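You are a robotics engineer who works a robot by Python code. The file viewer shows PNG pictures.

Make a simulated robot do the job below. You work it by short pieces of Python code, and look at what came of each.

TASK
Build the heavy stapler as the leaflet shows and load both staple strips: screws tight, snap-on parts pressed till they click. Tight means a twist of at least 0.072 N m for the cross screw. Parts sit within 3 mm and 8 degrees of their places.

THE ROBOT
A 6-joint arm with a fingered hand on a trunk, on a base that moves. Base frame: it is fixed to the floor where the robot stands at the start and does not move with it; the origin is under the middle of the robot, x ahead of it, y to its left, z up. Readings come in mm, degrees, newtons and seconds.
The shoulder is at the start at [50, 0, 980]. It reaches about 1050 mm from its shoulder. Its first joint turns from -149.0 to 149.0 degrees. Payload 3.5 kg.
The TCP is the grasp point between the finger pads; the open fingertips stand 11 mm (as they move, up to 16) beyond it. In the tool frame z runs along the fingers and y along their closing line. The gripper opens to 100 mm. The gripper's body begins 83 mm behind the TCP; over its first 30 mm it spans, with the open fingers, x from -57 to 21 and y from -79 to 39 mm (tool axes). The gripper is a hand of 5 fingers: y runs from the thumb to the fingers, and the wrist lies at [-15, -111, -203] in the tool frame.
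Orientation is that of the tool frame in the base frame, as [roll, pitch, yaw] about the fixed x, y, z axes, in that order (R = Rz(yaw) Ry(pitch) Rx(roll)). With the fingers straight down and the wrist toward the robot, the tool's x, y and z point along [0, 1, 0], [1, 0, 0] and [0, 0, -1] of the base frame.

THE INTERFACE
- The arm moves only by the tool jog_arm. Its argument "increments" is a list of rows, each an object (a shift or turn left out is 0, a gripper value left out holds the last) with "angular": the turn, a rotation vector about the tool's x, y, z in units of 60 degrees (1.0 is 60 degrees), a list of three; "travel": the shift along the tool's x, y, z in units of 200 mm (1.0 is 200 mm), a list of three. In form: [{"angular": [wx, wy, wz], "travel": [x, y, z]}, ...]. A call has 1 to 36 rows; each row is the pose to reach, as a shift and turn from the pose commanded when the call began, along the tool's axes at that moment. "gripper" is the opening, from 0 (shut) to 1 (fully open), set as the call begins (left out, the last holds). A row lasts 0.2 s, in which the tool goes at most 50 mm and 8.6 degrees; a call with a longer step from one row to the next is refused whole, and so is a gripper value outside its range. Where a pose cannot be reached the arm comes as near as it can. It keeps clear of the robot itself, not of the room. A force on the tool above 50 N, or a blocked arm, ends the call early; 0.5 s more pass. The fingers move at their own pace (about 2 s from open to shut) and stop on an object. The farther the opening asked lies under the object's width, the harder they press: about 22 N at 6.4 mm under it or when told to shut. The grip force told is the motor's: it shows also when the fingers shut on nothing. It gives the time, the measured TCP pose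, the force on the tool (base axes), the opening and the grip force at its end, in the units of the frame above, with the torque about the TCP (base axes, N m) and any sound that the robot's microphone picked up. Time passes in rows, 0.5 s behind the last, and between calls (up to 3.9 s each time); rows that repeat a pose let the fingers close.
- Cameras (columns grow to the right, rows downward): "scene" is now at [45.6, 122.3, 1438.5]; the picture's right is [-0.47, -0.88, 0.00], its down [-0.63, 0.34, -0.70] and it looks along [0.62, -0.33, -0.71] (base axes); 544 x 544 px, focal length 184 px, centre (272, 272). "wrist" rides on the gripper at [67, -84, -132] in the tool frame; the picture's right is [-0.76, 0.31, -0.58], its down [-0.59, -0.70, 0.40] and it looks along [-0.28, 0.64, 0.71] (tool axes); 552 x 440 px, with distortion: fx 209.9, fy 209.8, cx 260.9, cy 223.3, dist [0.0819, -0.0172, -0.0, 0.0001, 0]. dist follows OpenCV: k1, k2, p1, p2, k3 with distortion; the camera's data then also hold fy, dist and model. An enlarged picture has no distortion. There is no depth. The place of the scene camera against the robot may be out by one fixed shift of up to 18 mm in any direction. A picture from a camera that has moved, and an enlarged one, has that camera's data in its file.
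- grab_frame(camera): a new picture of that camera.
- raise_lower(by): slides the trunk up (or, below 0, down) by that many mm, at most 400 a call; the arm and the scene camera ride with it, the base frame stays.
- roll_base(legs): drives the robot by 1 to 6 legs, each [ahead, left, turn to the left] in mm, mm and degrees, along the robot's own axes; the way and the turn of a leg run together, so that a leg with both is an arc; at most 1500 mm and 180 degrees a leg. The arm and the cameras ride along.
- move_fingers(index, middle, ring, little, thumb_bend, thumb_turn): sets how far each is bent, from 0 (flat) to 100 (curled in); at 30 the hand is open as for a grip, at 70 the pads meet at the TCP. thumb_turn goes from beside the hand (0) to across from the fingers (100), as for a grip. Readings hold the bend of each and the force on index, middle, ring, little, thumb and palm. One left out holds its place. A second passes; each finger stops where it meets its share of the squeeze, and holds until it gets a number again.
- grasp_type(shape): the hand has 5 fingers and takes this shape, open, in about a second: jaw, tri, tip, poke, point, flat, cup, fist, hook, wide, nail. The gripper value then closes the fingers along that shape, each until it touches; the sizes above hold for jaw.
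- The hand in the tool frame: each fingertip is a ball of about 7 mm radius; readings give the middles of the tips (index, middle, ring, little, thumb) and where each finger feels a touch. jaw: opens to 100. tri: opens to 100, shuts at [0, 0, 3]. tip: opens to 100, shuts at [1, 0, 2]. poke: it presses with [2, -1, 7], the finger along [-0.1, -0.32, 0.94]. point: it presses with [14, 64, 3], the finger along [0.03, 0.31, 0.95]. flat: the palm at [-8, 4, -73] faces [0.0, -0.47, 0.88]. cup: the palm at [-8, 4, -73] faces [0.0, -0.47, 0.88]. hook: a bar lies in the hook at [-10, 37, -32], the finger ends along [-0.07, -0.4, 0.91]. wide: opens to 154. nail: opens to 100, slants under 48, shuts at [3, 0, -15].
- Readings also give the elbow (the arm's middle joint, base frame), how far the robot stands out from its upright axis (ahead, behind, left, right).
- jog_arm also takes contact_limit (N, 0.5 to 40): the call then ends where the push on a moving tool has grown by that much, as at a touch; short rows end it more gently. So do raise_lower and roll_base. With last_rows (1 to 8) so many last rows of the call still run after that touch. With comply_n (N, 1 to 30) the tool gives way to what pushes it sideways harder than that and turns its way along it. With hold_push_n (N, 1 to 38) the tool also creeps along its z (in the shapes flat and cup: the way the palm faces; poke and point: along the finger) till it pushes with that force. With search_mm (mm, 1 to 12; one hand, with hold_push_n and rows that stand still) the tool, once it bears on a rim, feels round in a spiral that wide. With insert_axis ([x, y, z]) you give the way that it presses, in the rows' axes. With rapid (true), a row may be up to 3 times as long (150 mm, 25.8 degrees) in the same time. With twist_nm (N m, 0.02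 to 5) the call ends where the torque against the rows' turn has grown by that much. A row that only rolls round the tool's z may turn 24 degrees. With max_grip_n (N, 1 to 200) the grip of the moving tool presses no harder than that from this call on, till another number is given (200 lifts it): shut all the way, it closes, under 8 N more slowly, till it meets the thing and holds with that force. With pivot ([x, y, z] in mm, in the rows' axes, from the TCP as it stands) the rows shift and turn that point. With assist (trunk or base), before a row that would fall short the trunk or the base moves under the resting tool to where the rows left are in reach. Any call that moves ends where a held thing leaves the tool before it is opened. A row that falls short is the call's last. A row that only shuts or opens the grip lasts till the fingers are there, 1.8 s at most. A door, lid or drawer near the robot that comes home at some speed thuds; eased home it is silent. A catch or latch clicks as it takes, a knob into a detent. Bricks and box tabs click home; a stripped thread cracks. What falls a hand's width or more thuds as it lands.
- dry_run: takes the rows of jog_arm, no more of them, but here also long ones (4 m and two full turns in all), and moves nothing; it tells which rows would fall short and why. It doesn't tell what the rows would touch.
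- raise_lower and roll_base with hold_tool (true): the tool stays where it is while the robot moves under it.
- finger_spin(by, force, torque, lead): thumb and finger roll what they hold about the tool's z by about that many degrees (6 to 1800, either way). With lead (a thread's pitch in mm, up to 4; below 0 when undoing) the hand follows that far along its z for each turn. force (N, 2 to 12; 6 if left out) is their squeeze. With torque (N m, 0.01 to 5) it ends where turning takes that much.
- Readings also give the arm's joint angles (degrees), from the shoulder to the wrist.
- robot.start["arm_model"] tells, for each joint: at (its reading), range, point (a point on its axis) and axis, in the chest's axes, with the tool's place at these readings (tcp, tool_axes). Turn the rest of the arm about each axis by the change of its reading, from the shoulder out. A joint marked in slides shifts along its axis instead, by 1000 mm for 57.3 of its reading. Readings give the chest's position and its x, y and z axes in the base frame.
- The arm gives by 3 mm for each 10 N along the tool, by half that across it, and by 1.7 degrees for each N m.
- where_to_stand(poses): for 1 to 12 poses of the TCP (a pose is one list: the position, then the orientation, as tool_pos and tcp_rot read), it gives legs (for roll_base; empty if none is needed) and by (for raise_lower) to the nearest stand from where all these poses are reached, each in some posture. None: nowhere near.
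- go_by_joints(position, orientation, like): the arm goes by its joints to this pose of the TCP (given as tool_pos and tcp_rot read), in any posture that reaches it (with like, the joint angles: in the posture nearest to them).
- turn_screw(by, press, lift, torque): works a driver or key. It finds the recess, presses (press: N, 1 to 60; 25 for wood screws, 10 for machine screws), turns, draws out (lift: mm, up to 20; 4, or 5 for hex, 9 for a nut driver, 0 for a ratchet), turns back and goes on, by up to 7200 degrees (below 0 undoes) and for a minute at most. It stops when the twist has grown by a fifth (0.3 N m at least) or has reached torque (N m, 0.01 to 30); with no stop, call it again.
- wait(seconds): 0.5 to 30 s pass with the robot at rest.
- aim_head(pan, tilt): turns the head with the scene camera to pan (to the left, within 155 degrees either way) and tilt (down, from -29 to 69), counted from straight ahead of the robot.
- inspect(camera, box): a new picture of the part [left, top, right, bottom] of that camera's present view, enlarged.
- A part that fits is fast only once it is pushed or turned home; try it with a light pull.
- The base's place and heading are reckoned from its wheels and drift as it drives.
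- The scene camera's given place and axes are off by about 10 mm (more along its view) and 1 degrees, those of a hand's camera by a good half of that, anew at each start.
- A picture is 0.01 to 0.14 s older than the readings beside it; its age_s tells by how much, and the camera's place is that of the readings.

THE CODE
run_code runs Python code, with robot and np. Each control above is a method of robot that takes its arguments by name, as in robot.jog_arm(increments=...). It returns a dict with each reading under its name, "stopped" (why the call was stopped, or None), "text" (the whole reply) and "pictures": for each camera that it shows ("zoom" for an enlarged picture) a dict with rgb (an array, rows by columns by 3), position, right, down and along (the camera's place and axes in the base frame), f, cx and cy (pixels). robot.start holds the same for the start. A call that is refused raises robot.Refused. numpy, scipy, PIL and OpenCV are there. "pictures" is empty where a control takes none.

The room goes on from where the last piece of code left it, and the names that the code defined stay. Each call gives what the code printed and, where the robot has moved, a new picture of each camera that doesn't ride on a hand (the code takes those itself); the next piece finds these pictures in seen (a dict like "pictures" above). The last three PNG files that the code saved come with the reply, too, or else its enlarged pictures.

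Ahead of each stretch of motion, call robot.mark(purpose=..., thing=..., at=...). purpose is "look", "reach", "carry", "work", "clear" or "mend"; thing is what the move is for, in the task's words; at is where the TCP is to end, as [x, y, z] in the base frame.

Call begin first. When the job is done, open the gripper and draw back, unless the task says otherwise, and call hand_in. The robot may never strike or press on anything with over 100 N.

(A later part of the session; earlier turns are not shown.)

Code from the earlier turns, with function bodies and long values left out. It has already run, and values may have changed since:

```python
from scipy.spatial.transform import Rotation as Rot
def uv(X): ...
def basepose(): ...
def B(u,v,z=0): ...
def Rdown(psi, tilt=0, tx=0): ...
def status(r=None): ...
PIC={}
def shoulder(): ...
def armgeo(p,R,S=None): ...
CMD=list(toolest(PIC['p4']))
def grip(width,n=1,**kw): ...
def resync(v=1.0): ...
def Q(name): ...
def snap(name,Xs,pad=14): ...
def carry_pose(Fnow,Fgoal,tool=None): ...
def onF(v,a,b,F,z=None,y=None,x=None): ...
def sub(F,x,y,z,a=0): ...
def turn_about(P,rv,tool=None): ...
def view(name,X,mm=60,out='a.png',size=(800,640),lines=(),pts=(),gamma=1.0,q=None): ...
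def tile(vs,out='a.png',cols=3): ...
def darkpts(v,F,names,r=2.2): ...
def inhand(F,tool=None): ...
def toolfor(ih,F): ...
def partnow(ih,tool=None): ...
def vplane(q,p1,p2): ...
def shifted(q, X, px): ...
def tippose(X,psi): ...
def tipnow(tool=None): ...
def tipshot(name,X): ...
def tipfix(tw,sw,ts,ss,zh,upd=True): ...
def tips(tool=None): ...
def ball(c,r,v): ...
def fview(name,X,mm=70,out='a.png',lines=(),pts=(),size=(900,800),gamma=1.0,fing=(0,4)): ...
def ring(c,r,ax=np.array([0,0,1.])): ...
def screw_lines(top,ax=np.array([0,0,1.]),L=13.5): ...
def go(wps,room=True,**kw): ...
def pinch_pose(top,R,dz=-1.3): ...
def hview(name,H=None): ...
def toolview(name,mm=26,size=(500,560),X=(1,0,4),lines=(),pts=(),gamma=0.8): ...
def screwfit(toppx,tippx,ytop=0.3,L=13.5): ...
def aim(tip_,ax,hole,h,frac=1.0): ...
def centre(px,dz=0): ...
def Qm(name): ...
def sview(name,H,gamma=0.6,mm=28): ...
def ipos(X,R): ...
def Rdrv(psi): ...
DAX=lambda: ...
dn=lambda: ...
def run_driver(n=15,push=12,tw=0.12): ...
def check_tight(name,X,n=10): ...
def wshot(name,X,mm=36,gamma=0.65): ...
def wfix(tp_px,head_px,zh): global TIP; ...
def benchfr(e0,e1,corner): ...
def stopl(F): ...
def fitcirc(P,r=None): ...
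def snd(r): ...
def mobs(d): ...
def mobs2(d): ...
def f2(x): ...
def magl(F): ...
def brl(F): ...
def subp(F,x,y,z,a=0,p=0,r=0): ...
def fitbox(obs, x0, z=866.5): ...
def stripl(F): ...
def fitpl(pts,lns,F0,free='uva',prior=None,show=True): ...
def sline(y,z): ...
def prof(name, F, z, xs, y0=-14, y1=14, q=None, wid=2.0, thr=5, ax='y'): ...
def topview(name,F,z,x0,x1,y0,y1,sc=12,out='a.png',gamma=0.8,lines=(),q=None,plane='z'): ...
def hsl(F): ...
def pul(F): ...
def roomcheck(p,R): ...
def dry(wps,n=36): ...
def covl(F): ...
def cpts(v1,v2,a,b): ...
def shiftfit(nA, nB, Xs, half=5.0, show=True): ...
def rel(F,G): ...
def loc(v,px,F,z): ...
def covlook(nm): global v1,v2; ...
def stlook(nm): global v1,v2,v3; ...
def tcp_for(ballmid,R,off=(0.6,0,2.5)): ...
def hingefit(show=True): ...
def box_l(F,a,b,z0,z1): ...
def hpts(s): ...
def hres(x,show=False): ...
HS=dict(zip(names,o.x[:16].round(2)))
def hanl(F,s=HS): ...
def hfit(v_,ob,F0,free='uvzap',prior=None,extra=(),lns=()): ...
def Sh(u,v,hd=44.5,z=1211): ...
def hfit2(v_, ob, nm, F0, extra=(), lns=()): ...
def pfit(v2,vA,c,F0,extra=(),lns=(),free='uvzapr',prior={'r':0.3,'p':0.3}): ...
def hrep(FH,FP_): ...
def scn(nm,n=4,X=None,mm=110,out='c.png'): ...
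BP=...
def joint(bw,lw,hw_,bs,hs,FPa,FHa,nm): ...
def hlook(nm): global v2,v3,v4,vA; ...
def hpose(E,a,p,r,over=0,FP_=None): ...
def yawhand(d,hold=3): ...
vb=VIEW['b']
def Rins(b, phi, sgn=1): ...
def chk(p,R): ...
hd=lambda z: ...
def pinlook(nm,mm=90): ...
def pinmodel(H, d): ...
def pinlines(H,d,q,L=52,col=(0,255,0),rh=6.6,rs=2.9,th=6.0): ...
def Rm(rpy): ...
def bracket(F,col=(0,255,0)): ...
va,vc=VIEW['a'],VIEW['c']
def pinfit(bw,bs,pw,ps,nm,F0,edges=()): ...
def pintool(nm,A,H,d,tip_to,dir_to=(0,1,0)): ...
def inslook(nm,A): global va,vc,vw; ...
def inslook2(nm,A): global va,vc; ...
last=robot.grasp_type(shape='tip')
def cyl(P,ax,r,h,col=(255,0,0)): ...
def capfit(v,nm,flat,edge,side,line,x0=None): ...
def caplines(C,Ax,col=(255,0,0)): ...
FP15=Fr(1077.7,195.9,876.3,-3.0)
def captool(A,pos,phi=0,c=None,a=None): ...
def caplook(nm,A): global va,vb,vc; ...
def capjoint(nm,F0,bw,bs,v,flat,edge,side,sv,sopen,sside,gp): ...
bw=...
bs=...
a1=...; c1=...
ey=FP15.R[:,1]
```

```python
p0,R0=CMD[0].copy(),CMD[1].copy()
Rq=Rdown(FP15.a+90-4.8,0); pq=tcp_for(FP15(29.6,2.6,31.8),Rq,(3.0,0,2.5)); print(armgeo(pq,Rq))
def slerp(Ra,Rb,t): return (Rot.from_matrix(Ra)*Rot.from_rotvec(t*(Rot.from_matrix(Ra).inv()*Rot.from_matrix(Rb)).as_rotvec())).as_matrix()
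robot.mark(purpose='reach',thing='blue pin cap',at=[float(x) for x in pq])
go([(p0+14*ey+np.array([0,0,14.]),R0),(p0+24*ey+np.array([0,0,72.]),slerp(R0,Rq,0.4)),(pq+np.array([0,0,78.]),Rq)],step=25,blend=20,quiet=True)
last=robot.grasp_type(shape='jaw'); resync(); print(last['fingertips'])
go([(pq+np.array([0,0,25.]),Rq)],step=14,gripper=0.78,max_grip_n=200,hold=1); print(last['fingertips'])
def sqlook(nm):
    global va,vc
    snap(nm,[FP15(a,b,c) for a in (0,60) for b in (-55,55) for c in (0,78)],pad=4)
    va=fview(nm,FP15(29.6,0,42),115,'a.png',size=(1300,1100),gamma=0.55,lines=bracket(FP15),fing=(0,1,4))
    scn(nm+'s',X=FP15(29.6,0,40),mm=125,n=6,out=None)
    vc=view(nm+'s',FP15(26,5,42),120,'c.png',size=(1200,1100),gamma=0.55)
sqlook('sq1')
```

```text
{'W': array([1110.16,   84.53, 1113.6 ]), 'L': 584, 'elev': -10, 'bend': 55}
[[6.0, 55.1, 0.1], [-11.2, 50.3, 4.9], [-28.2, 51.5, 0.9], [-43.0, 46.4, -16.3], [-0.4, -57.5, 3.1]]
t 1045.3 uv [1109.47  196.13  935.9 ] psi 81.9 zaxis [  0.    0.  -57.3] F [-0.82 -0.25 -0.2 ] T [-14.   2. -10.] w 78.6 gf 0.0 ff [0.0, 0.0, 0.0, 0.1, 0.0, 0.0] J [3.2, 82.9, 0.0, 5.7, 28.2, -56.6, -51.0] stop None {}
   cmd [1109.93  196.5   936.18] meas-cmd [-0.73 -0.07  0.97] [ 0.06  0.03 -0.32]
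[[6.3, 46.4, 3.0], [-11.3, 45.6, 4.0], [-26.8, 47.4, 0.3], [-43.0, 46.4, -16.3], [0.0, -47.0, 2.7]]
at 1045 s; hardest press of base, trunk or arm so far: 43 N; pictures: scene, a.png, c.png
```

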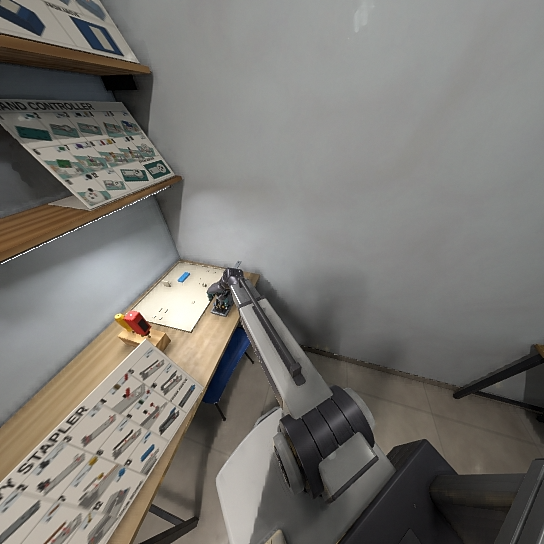

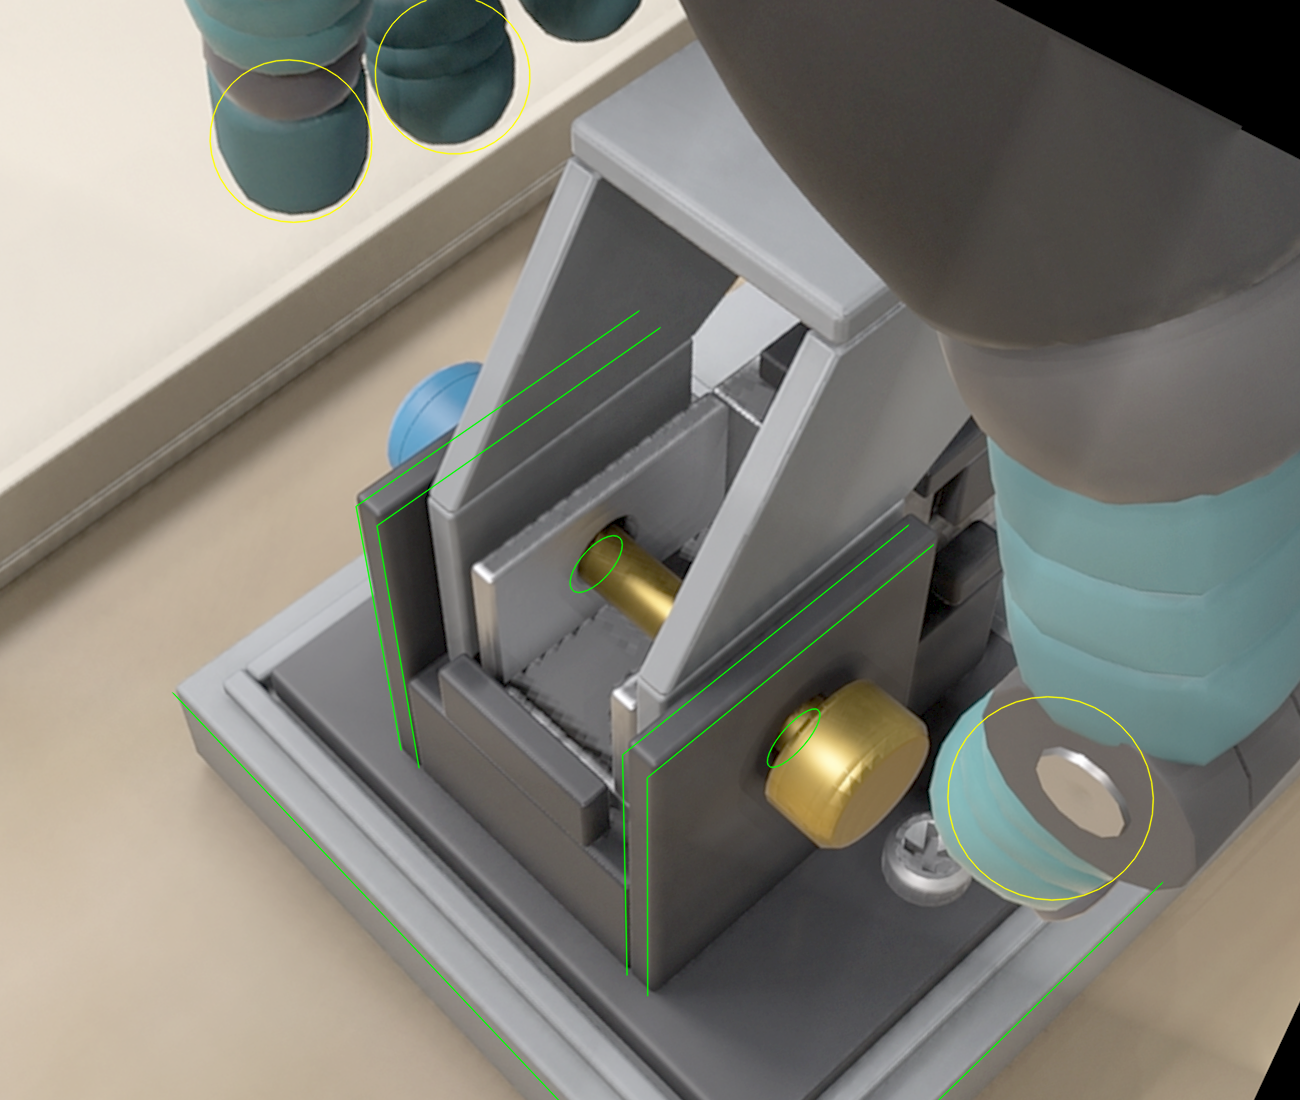

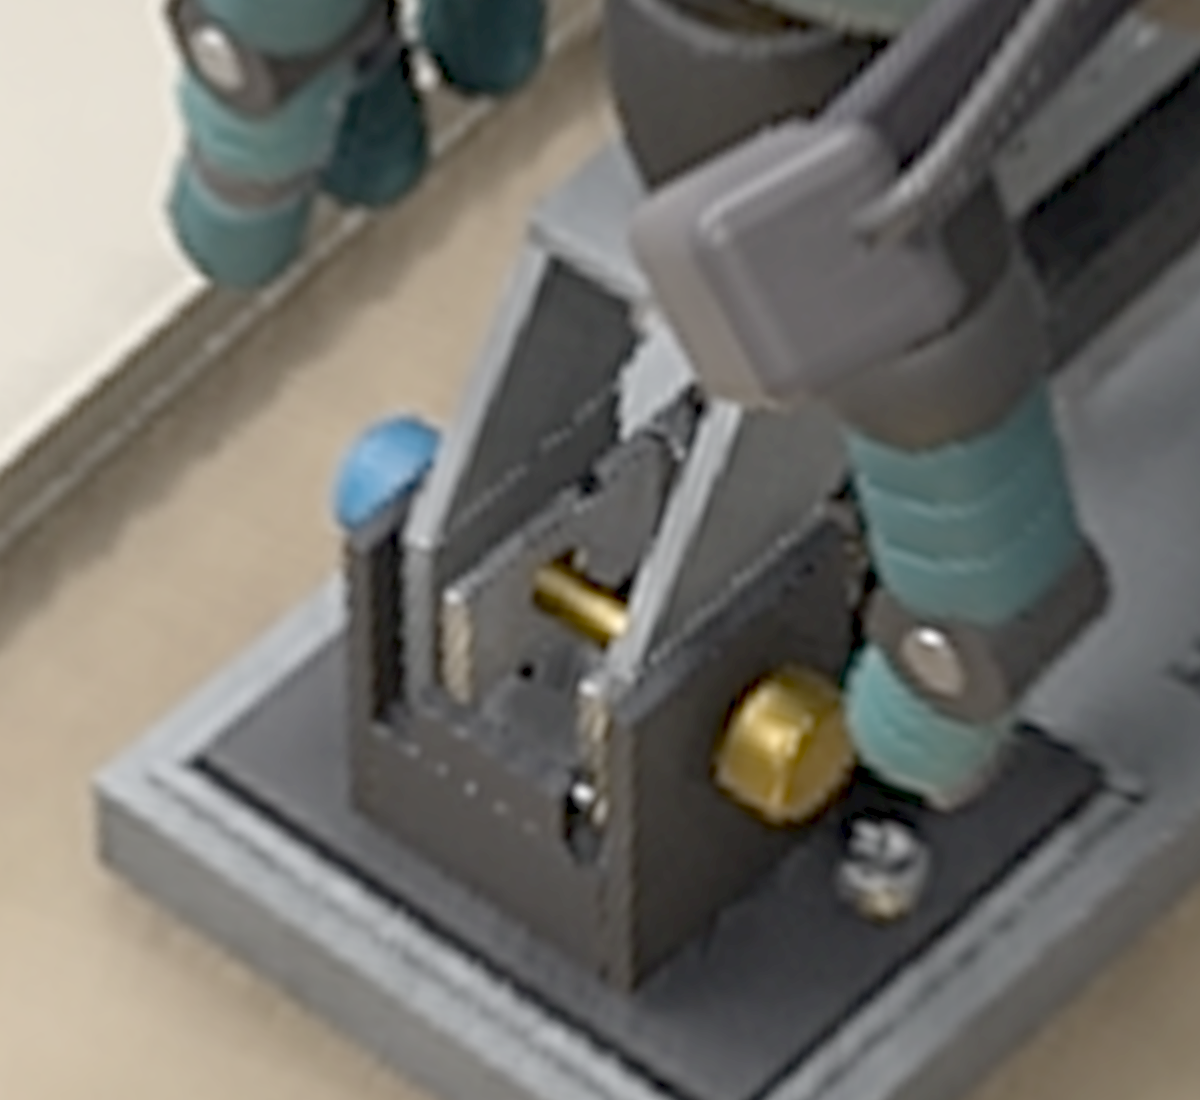

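```python
go([(pq+FP15.R@np.array([0.6,0.2,0.4]),Rq)],step=8,gripper=0.68,hold=1,contact_limit=3.0); print(last['fingertips'],last.get('touch'))
print([FP15.inv(t).round(1) for t in tips()])
sqlook('sq2')
```

```text
t 1046.9 uv [1110.54  196.7   908.9 ] psi 82.4 zaxis [  0.    0.2 -57.3] F [ 0.18  0.26 -0.8 ] T [ 14.  -2. -30.] w 70.3 gf 0.0 ff [0.1, 0.0, 0.0, 0.1, 0.0, 0.0] J [3.4, 80.2, 0.0, 6.0, 29.3, -54.6, -53.2] stop None {}
   cmd [1111.03  196.52  910.1 ] meas-cmd [ 0.13 -0.48 -2.34] [ 0.15 -0.02  0.17]
[[6.3, 40.8, 4.2], [-10.5, 40.4, 3.9], [-26.5, 41.0, -0.6], [-42.6, 42.5, -14.5], [0.2, -42.3, 2.0]] None
[array([30.3, 43.6, 29.6]), array([47.1, 41.8, 29.9]), array([63. , 41. , 34.4]), array([79.2, 41.2, 48.3]), array([ 29.6, -39.8,  31.8])]
at 1047 s; hardest press of base, trunk or arm so far: 43 N; pictures: scene, a.png, c.png
```

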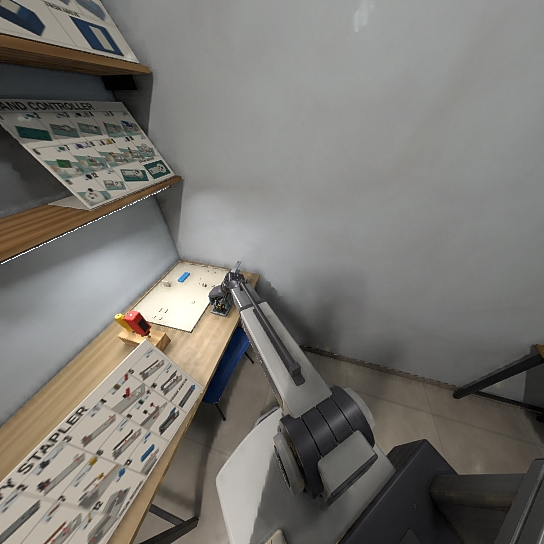

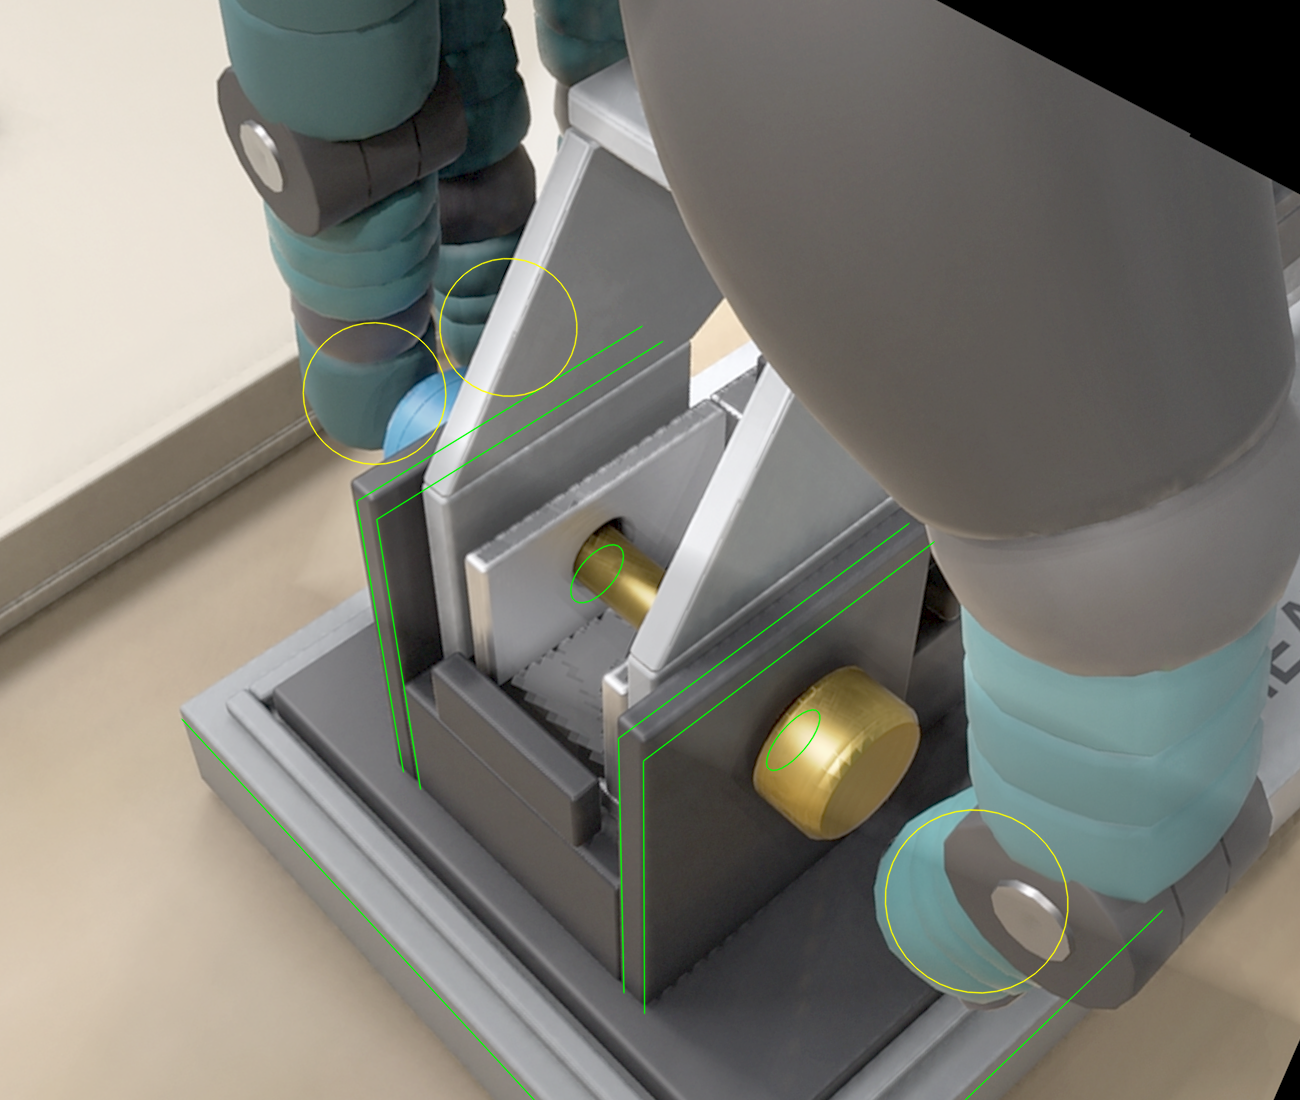

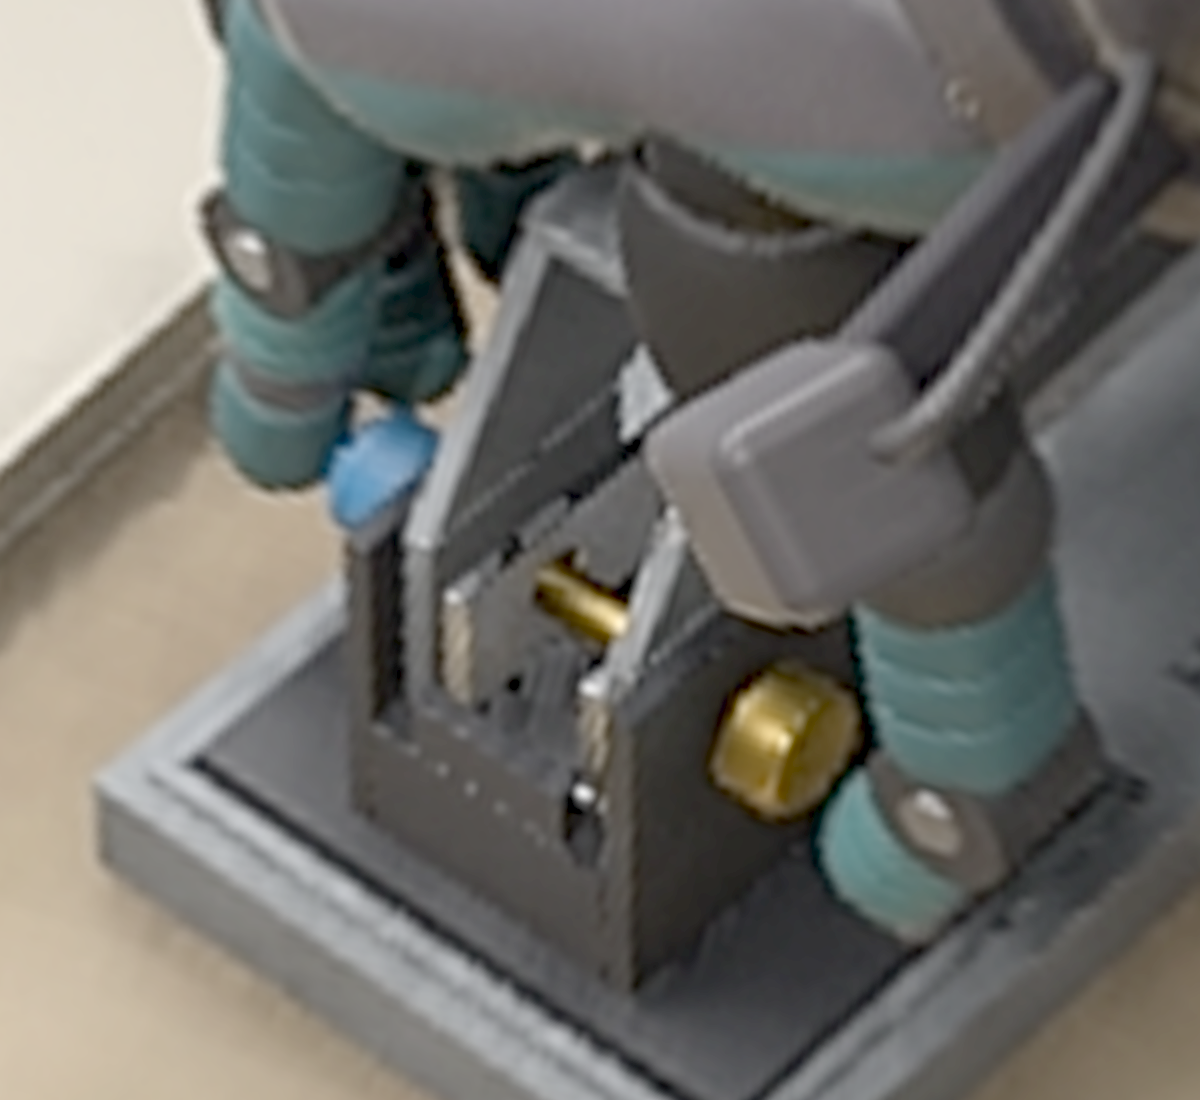

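```python
robot.mark(purpose='work',thing='blue pin cap',at=[float(x) for x in CMD[0]+np.array([0,0,2.3])])
go([(CMD[0]+np.array([0,0,2.3])+0.4*ey,CMD[1].copy())],step=3,hold=4,gripper=0.47,upd=False); print(last['fingertips'],last.get('touch'),'HEARD',last.get('heard'))
print(last['text'][:700])
sqlook('sq3')
```

```text
t 1048.3 uv [1110.29  197.02  912.3 ] psi 82.4 zaxis [  0.1   0.2 -57.3] F [-0.96 -2.52  0.9 ] T [-78.   3. -40.] w 46.8 gf 0.2 ff [13.8, 1.1, 0.0, 0.4, 17.2, 0.1] J [3.4, 80.6, 0.0, 5.9, 29.1, -54.9, -52.9] stop None {'heard': 'snap'}
   cmd [1111.05  196.92  912.4 ] meas-cmd [-0.12 -0.41 -0.21] [ 0.04 -0.04  0.1 ]
[[7.3, 32.9, 3.9], [-11.1, 23.7, 2.3], [-27.0, 25.5, 0.5], [-42.3, 27.5, -12.8], [0.6, -32.7, 4.4]] [[7.6, 29.8, 2.0], [-11.0, 18.2, 1.9], None, [-47.0, 18.0, -43.4], [-0.2, -28.6, 3.0]] HEARD snap
time_s: 1048.3
tool_pos: [997.6, -525.7, 912.3]
tcp_rot: [179.8, 0.1, 134.5]
ft_force: [-2.3, -1.4, 0.9]
mean force: [-0.42, -0.76, 0.06]
wrist_torque: [-0.06, 0.05, -0.04]
grip_width: 46.8
gripper_force: 0.2
shape: jaw
bend: [49.0, 57.0, 55.0, 55.0, 52.0, 100.0]
finger forces: [13.8, 1.1, 0.0, 0.4, 17.2, 0.1]
fingertips: [[7.3, 32.9, 3.9], [-11.1, 23.7, 2.3], [-27.0, 25.5, 0.5], [-42.3, 27.5, -12.8], [0.6, -32.7, 4.4]]
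touch: [[7.6, 29.8, 2.0], [-11.0, 18.2, 1.9], -, [-47.0, 18.0, -43.4], [-0.2, -28.6, 3.0]]
joint angles: [3.4, 80.6, 0.0, 5.9, 29.1, -54.9, -52.9]
elbow: [830.0, -621.5, 1131.0]
joints allow a turn about the tool's z of: [180.0, -110.0]
trunk travel left (down, up): [-706.0,
at 1048 s; hardest press of base, trunk or arm so far: 43 N; pictures: scene, a.png, c.png
```

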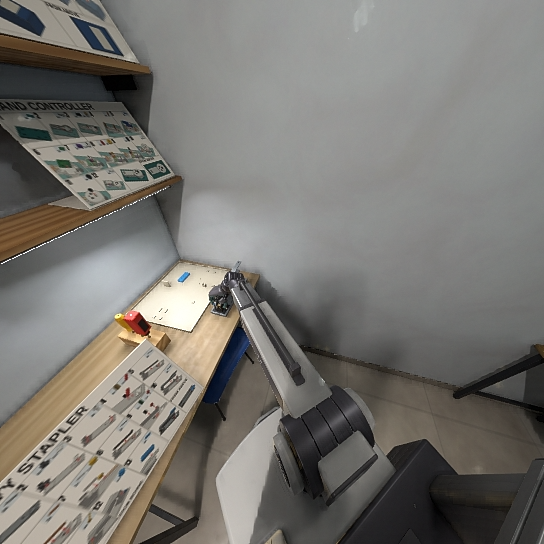

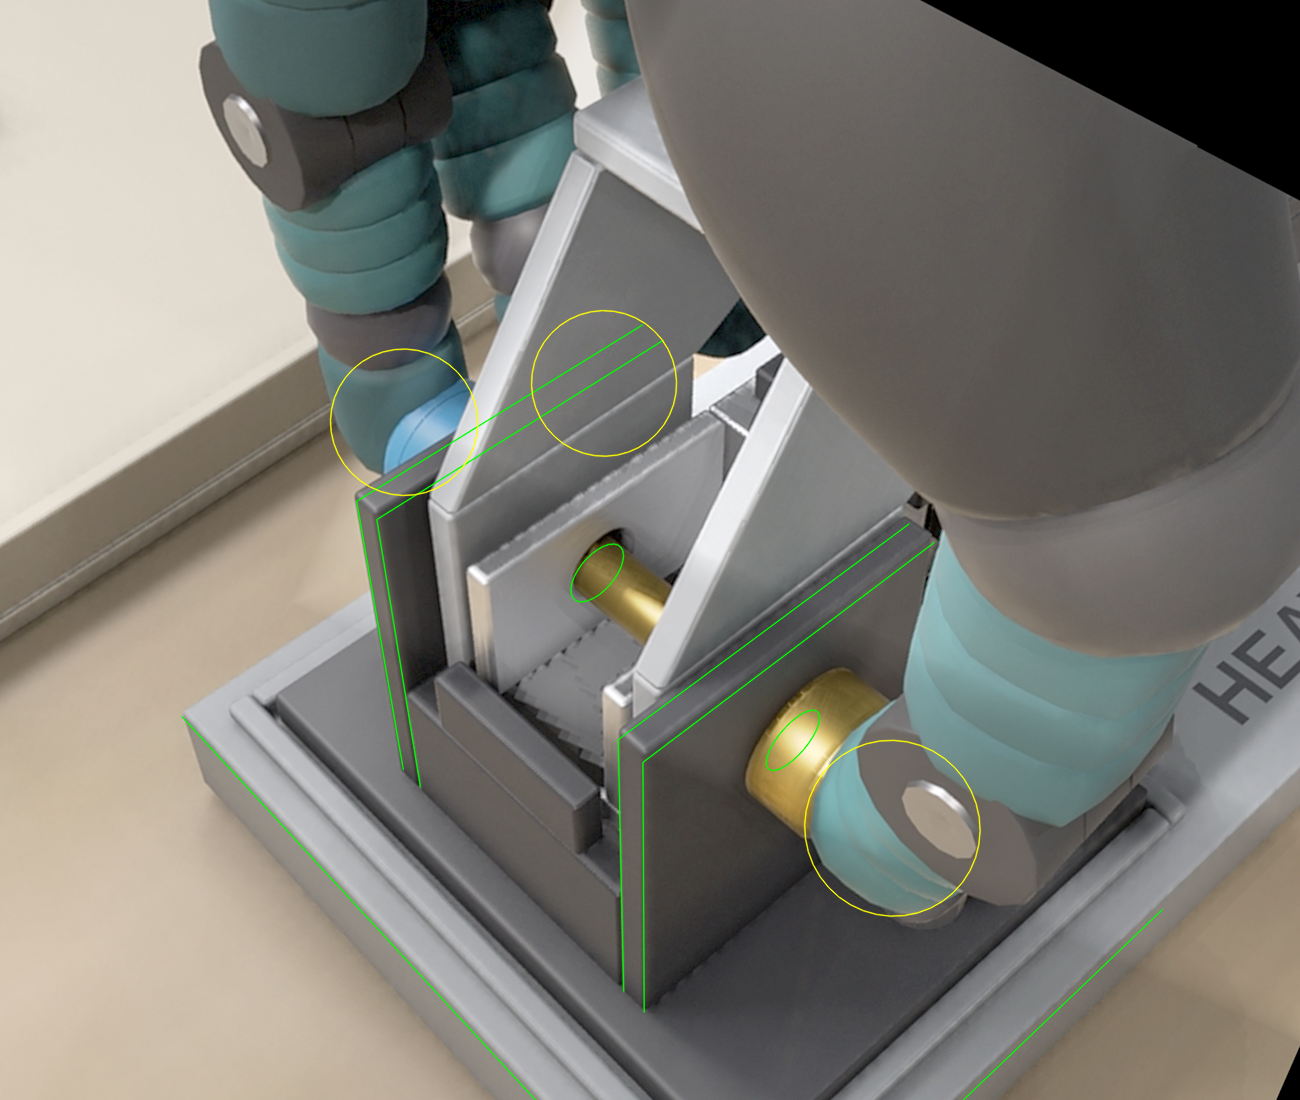

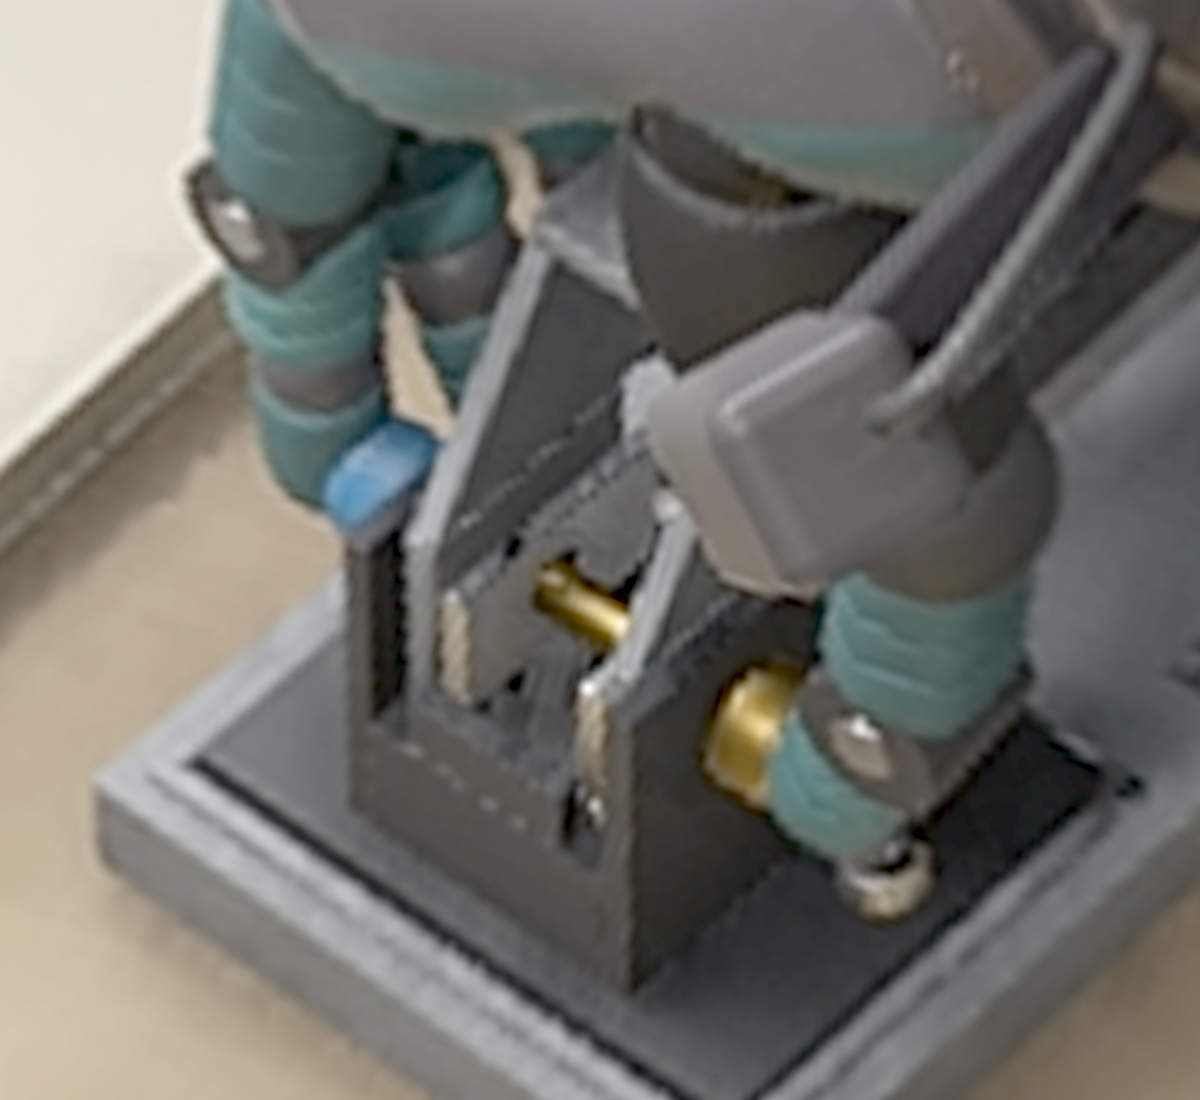

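```python
last=robot.move_fingers(index=64,thumb_bend=64); status(); print(last['fingertips'],last.get('touch'),'HEARD',last.get('heard'),last['bend'])
sqlook('sq4')
```

```text
t 1049.3 uv [1111.12  194.49  914.1 ] psi 82.3 zaxis [  0.1  -0.2 -57.3] F [-0.88 -4.74  4.3 ] T [-125.  -34.   30.] w 53.1 gf 7.5 ff [5.3, 0.0, 0.1, 0.0, 10.3, 0.0] J [3.4, 80.8, 0.0, 5.9, 28.8, -55.1, -52.7] stop None {}
[[6.9, 34.8, 4.4], [-12.5, 33.0, 3.4], [-27.0, 30.7, -0.6], [-42.2, 33.0, -12.4], [0.0, -32.0, 5.6]] [[6.9, 30.3, 2.1], None, None, None, [1.3, -27.3, 5.0]] HEARD None [47.0, 49.0, 51.0, 52.0, 59.0, 100.0]
at 1049 s; hardest press of base, trunk or arm so far: 43 N; pictures: scene, a.png, c.png
```

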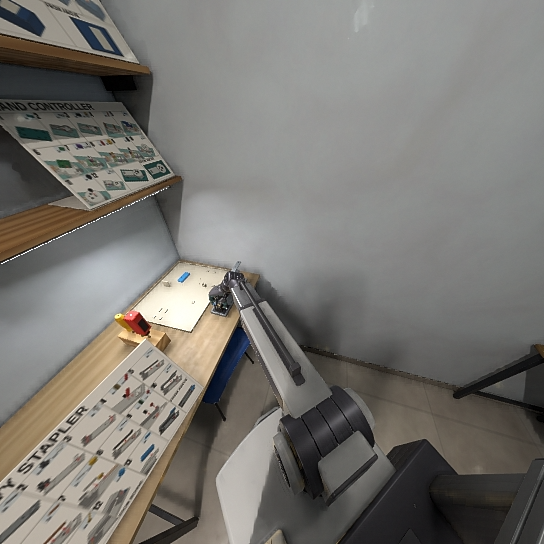

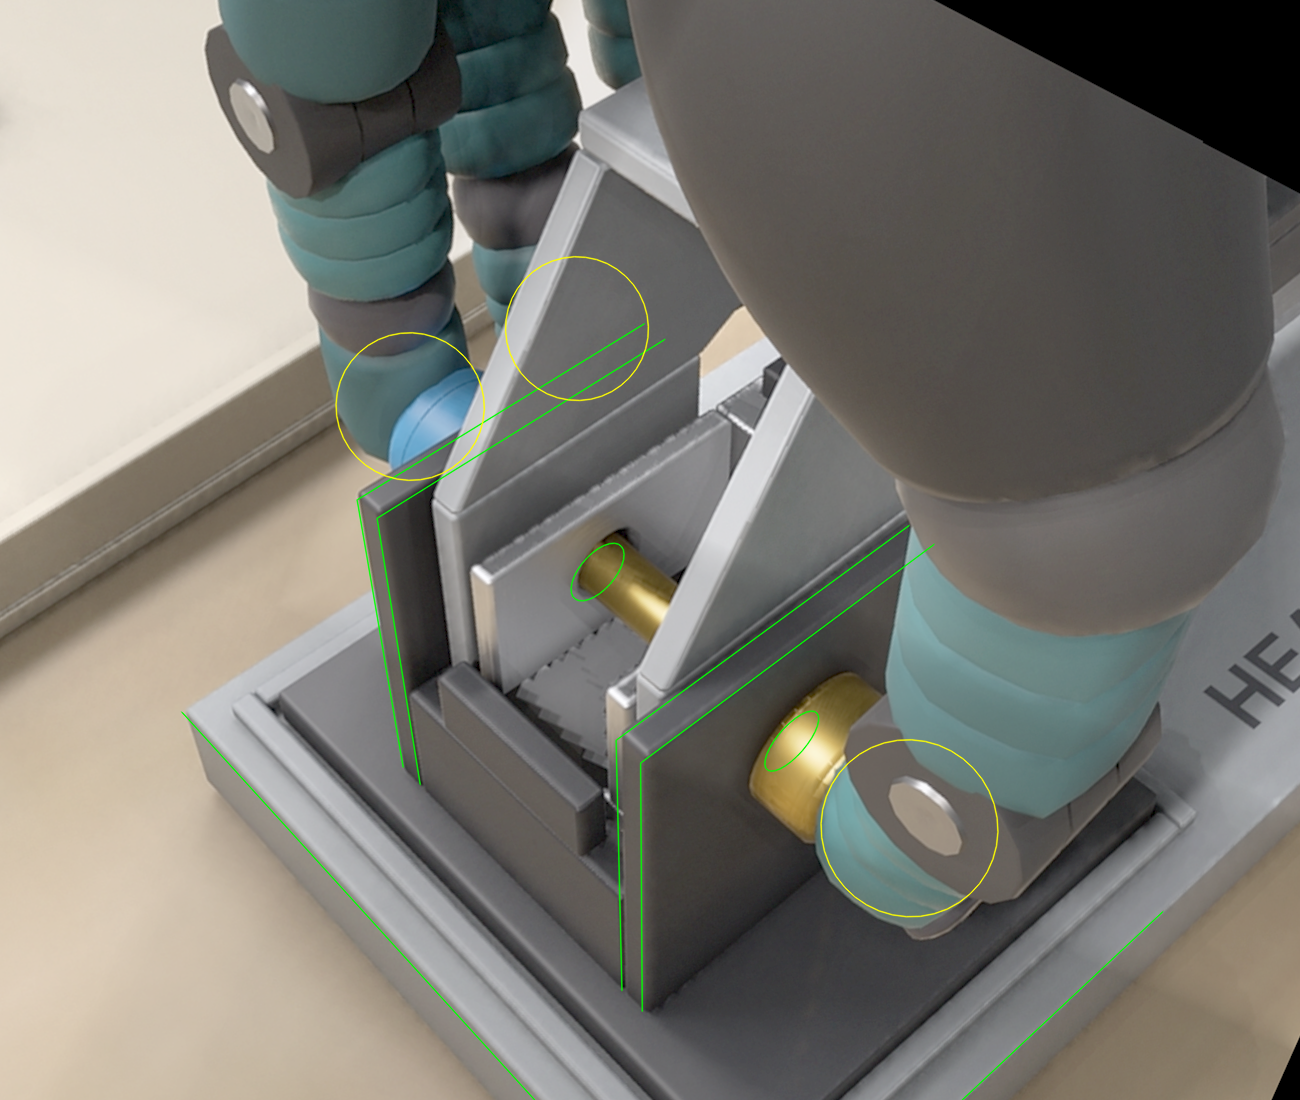

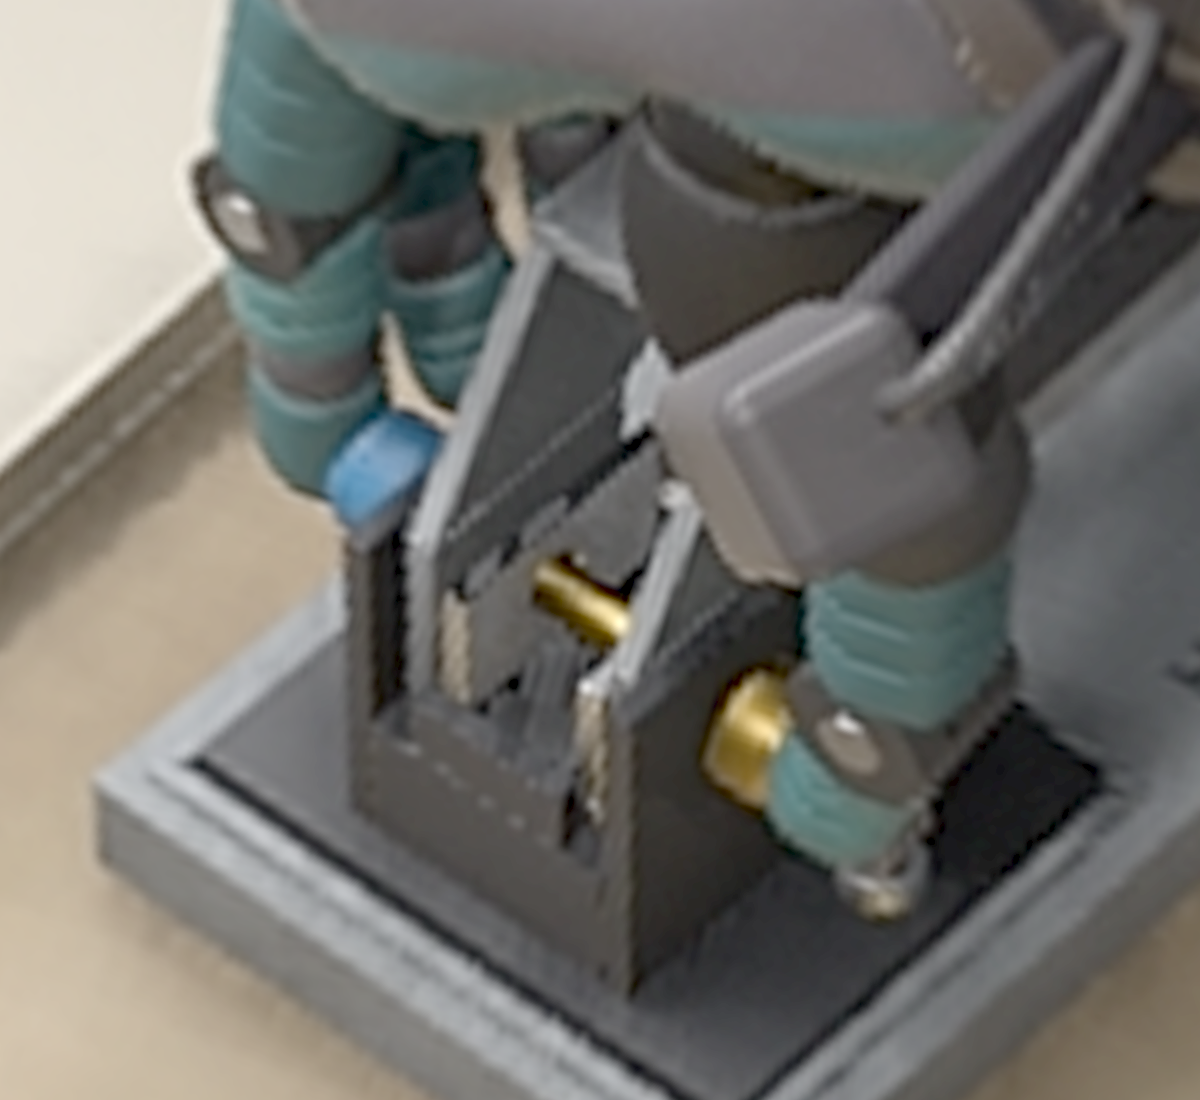

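```python
robot.mark(purpose='clear',thing='blue pin cap',at=[float(x) for x in B(1140,292,1000)])
grip(76,n=2); resync(); print(last['fingertips'],last.get('touch'),last.get('heard'))
Rq2=Rdown(88,0)
go([(CMD[0]+np.array([0,0,72.]),CMD[1].copy()),(B(1140,296,1000),Rq2)],step=25,blend=15,hold=1)
snap('sq5',[FP15(a,b,c) for a in (-5,70) for b in (-45,45) for c in (0,78)],pad=4)
def hingelines(F):
    return bracket(F)+caplines(F(29.6,19.2,31.9),F.R[:,1])+pinlines(F(29.6,-24.7,31.9),F.R[:,1],Q('sq5'),52.8,col=(255,255,0),rh=7)[:2]
va=view('sq5',FP15(29.6,5,36),85,'a.png',size=(1300,1100),gamma=0.55)
```

```text
[[7.2, 44.8, 2.4], [-11.0, 45.3, 4.7], [-28.2, 44.7, -0.4], [-42.8, 45.9, -17.6], [0.1, -45.5, 3.3]] None None
t 1053.4 uv [1140.34  296.23  997.8 ] psi 87.8 zaxis [ -0.   -0.3 -57.3] F [-0.03  0.36  0.4 ] T [-22.  -4.  10.] w 77.2 gf 0.1 ff [0.1, 0.0, 0.0, 0.0, 0.0, 0.0] J [-0.9, 89.3, 0.0, 11.2, 26.9, -63.2, -49.2] stop None {}
   cmd [1140.27  296.22  998.65] meas-cmd [ 0.46  0.38 -2.26] [-0.31 -0.01 -0.25]
at 1053 s; hardest press of base, trunk or arm so far: 43 N; pictures: scene, a.png
```

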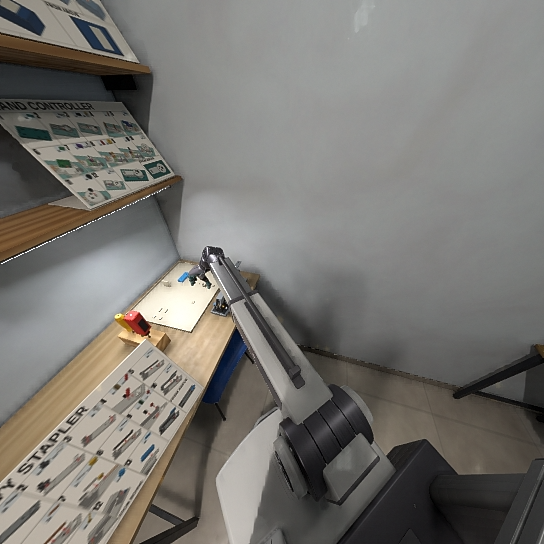

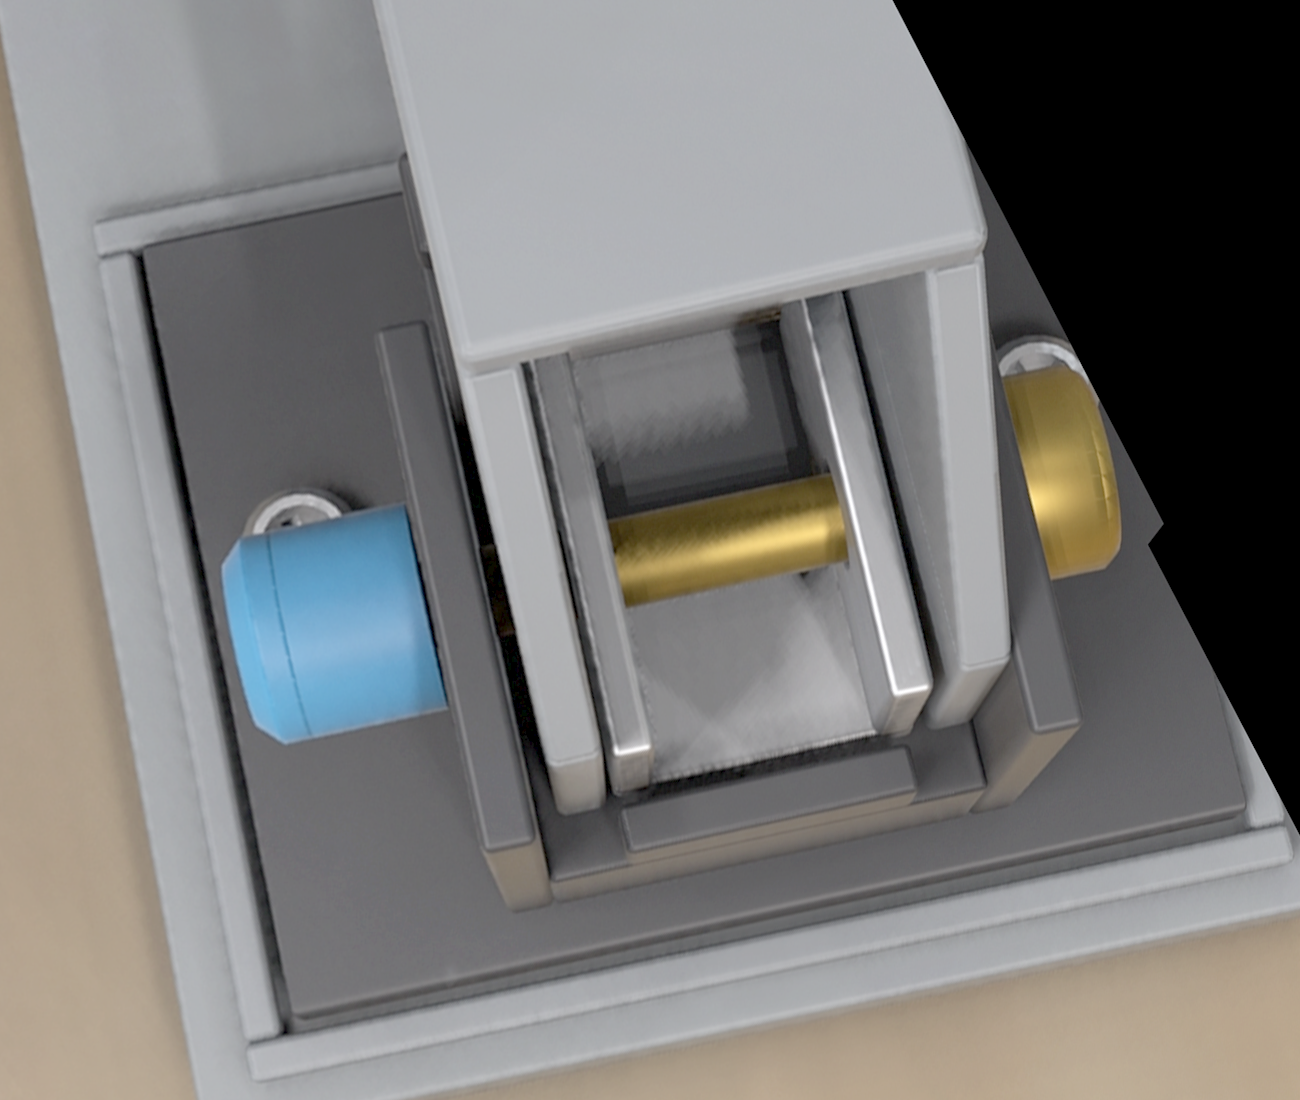

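```python
seenb=[]
for k,z in PIC.items():
    b=z.get('base')
    if b is None: continue
    t=tuple(np.r_[uv(np.array([b[0],b[1],0]))[:2],b[2]+37.85].round(0))
    if not seenb or np.abs(np.array(seenb[-1][1])-t).max()>5: seenb.append((k,t))
print([(k,[float(x) for x in t]) for k,t in seenb[-14:]])
S0=shoulder(); print(uv(S0),uv(basepose()[0]))
for bu,bv in [(800,-243),(815,-245)]:
    S=S0+B(bu,bv,0)-np.r_[basepose()[0][:2],0]
    print(armgeo(B(1277,530,876),Rdown(88,0),S),armgeo(B(1277,530,930),Rdown(88,0),S),armgeo(B(1345,184,995),Rdown(87,0),S))
print(HS if 'HS' in globals() else '')
snap('pd0',[B(1277+a,530+b,870) for a in (-55,55) for b in (-30,30)])
view('pd0',B(1277,530,873),120,'a.png',size=(1100,800),gamma=0.8)
```

```text
[('d20', [712.0, -269.0, 45.0]), ('s2a', [781.0, -246.0, 44.0]), ('s4a', [793.0, -245.0, 45.0]), ('sc2', [638.0, -323.0, 44.0]), ('s3f', [793.0, -245.0, 45.0]), ('s1a', [781.0, -246.0, 44.0]), ('s1i', [650.0, -316.0, 45.0]), ('sc3', [638.0, -323.0, 44.0]), ('d38', [650.0, -316.0, 45.0]), ('bs1', [790.0, -244.0, 44.0]), ('M3', [872.0, -240.0, 45.0]), ('mg5', [781.0, -246.0, 44.0]), ('M5', [839.0, -241.0, 45.0]), ('h6', [638.0, -323.0, 44.0])]
[ 676.1  -292.54 1211.  ] [ 638.3  -322.87    0.  ]
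{'W': array([1288.12,  418.54, 1079.  ]), 'L': 787, 'elev': -10, 'bend': 51} {'W': array([1288.12,  418.54, 1133.  ]), 'L': 779, 'elev': -6, 'bend': 55} {'W': array([1354.17,   72.37, 1198.  ]), 'L': 590, 'elev': -1, 'bend': 70}
{'W': array([1288.12,  418.54, 1079.  ]), 'L': 780, 'elev': -10, 'bend': 51} {'W': array([1288.12,  418.54, 1133.  ]), 'L': 772, 'elev': -6, 'bend': 54} {'W': array([1354.17,   72.37, 1198.  ]), 'L': 578, 'elev': -1, 'bend': 70}
{'hw': np.float64(14.38), 'ex0': np.float64(-13.62), 'ex1': np.float64(15.98), 'ez0': np.float64(-11.66), 'ez1': np.float64(14.14), 'tx0': np.float64(4.72), 'tz': np.float64(45.51), 'fx': np.float64(46.84), 'fz': np.float64(32.06), 'rx': np.float64(121.72), 'rw': np.float64(11.21), 'gx': np.float64(201.29), 'gz': np.float64(75.7), 'gx1': np.float64(274.3), 'cx': np.float64(234.72), 'th': np.float64(2.89)}
at 1053 s; hardest press of base, trunk or arm so far: 43 N; pictures: a.png
```

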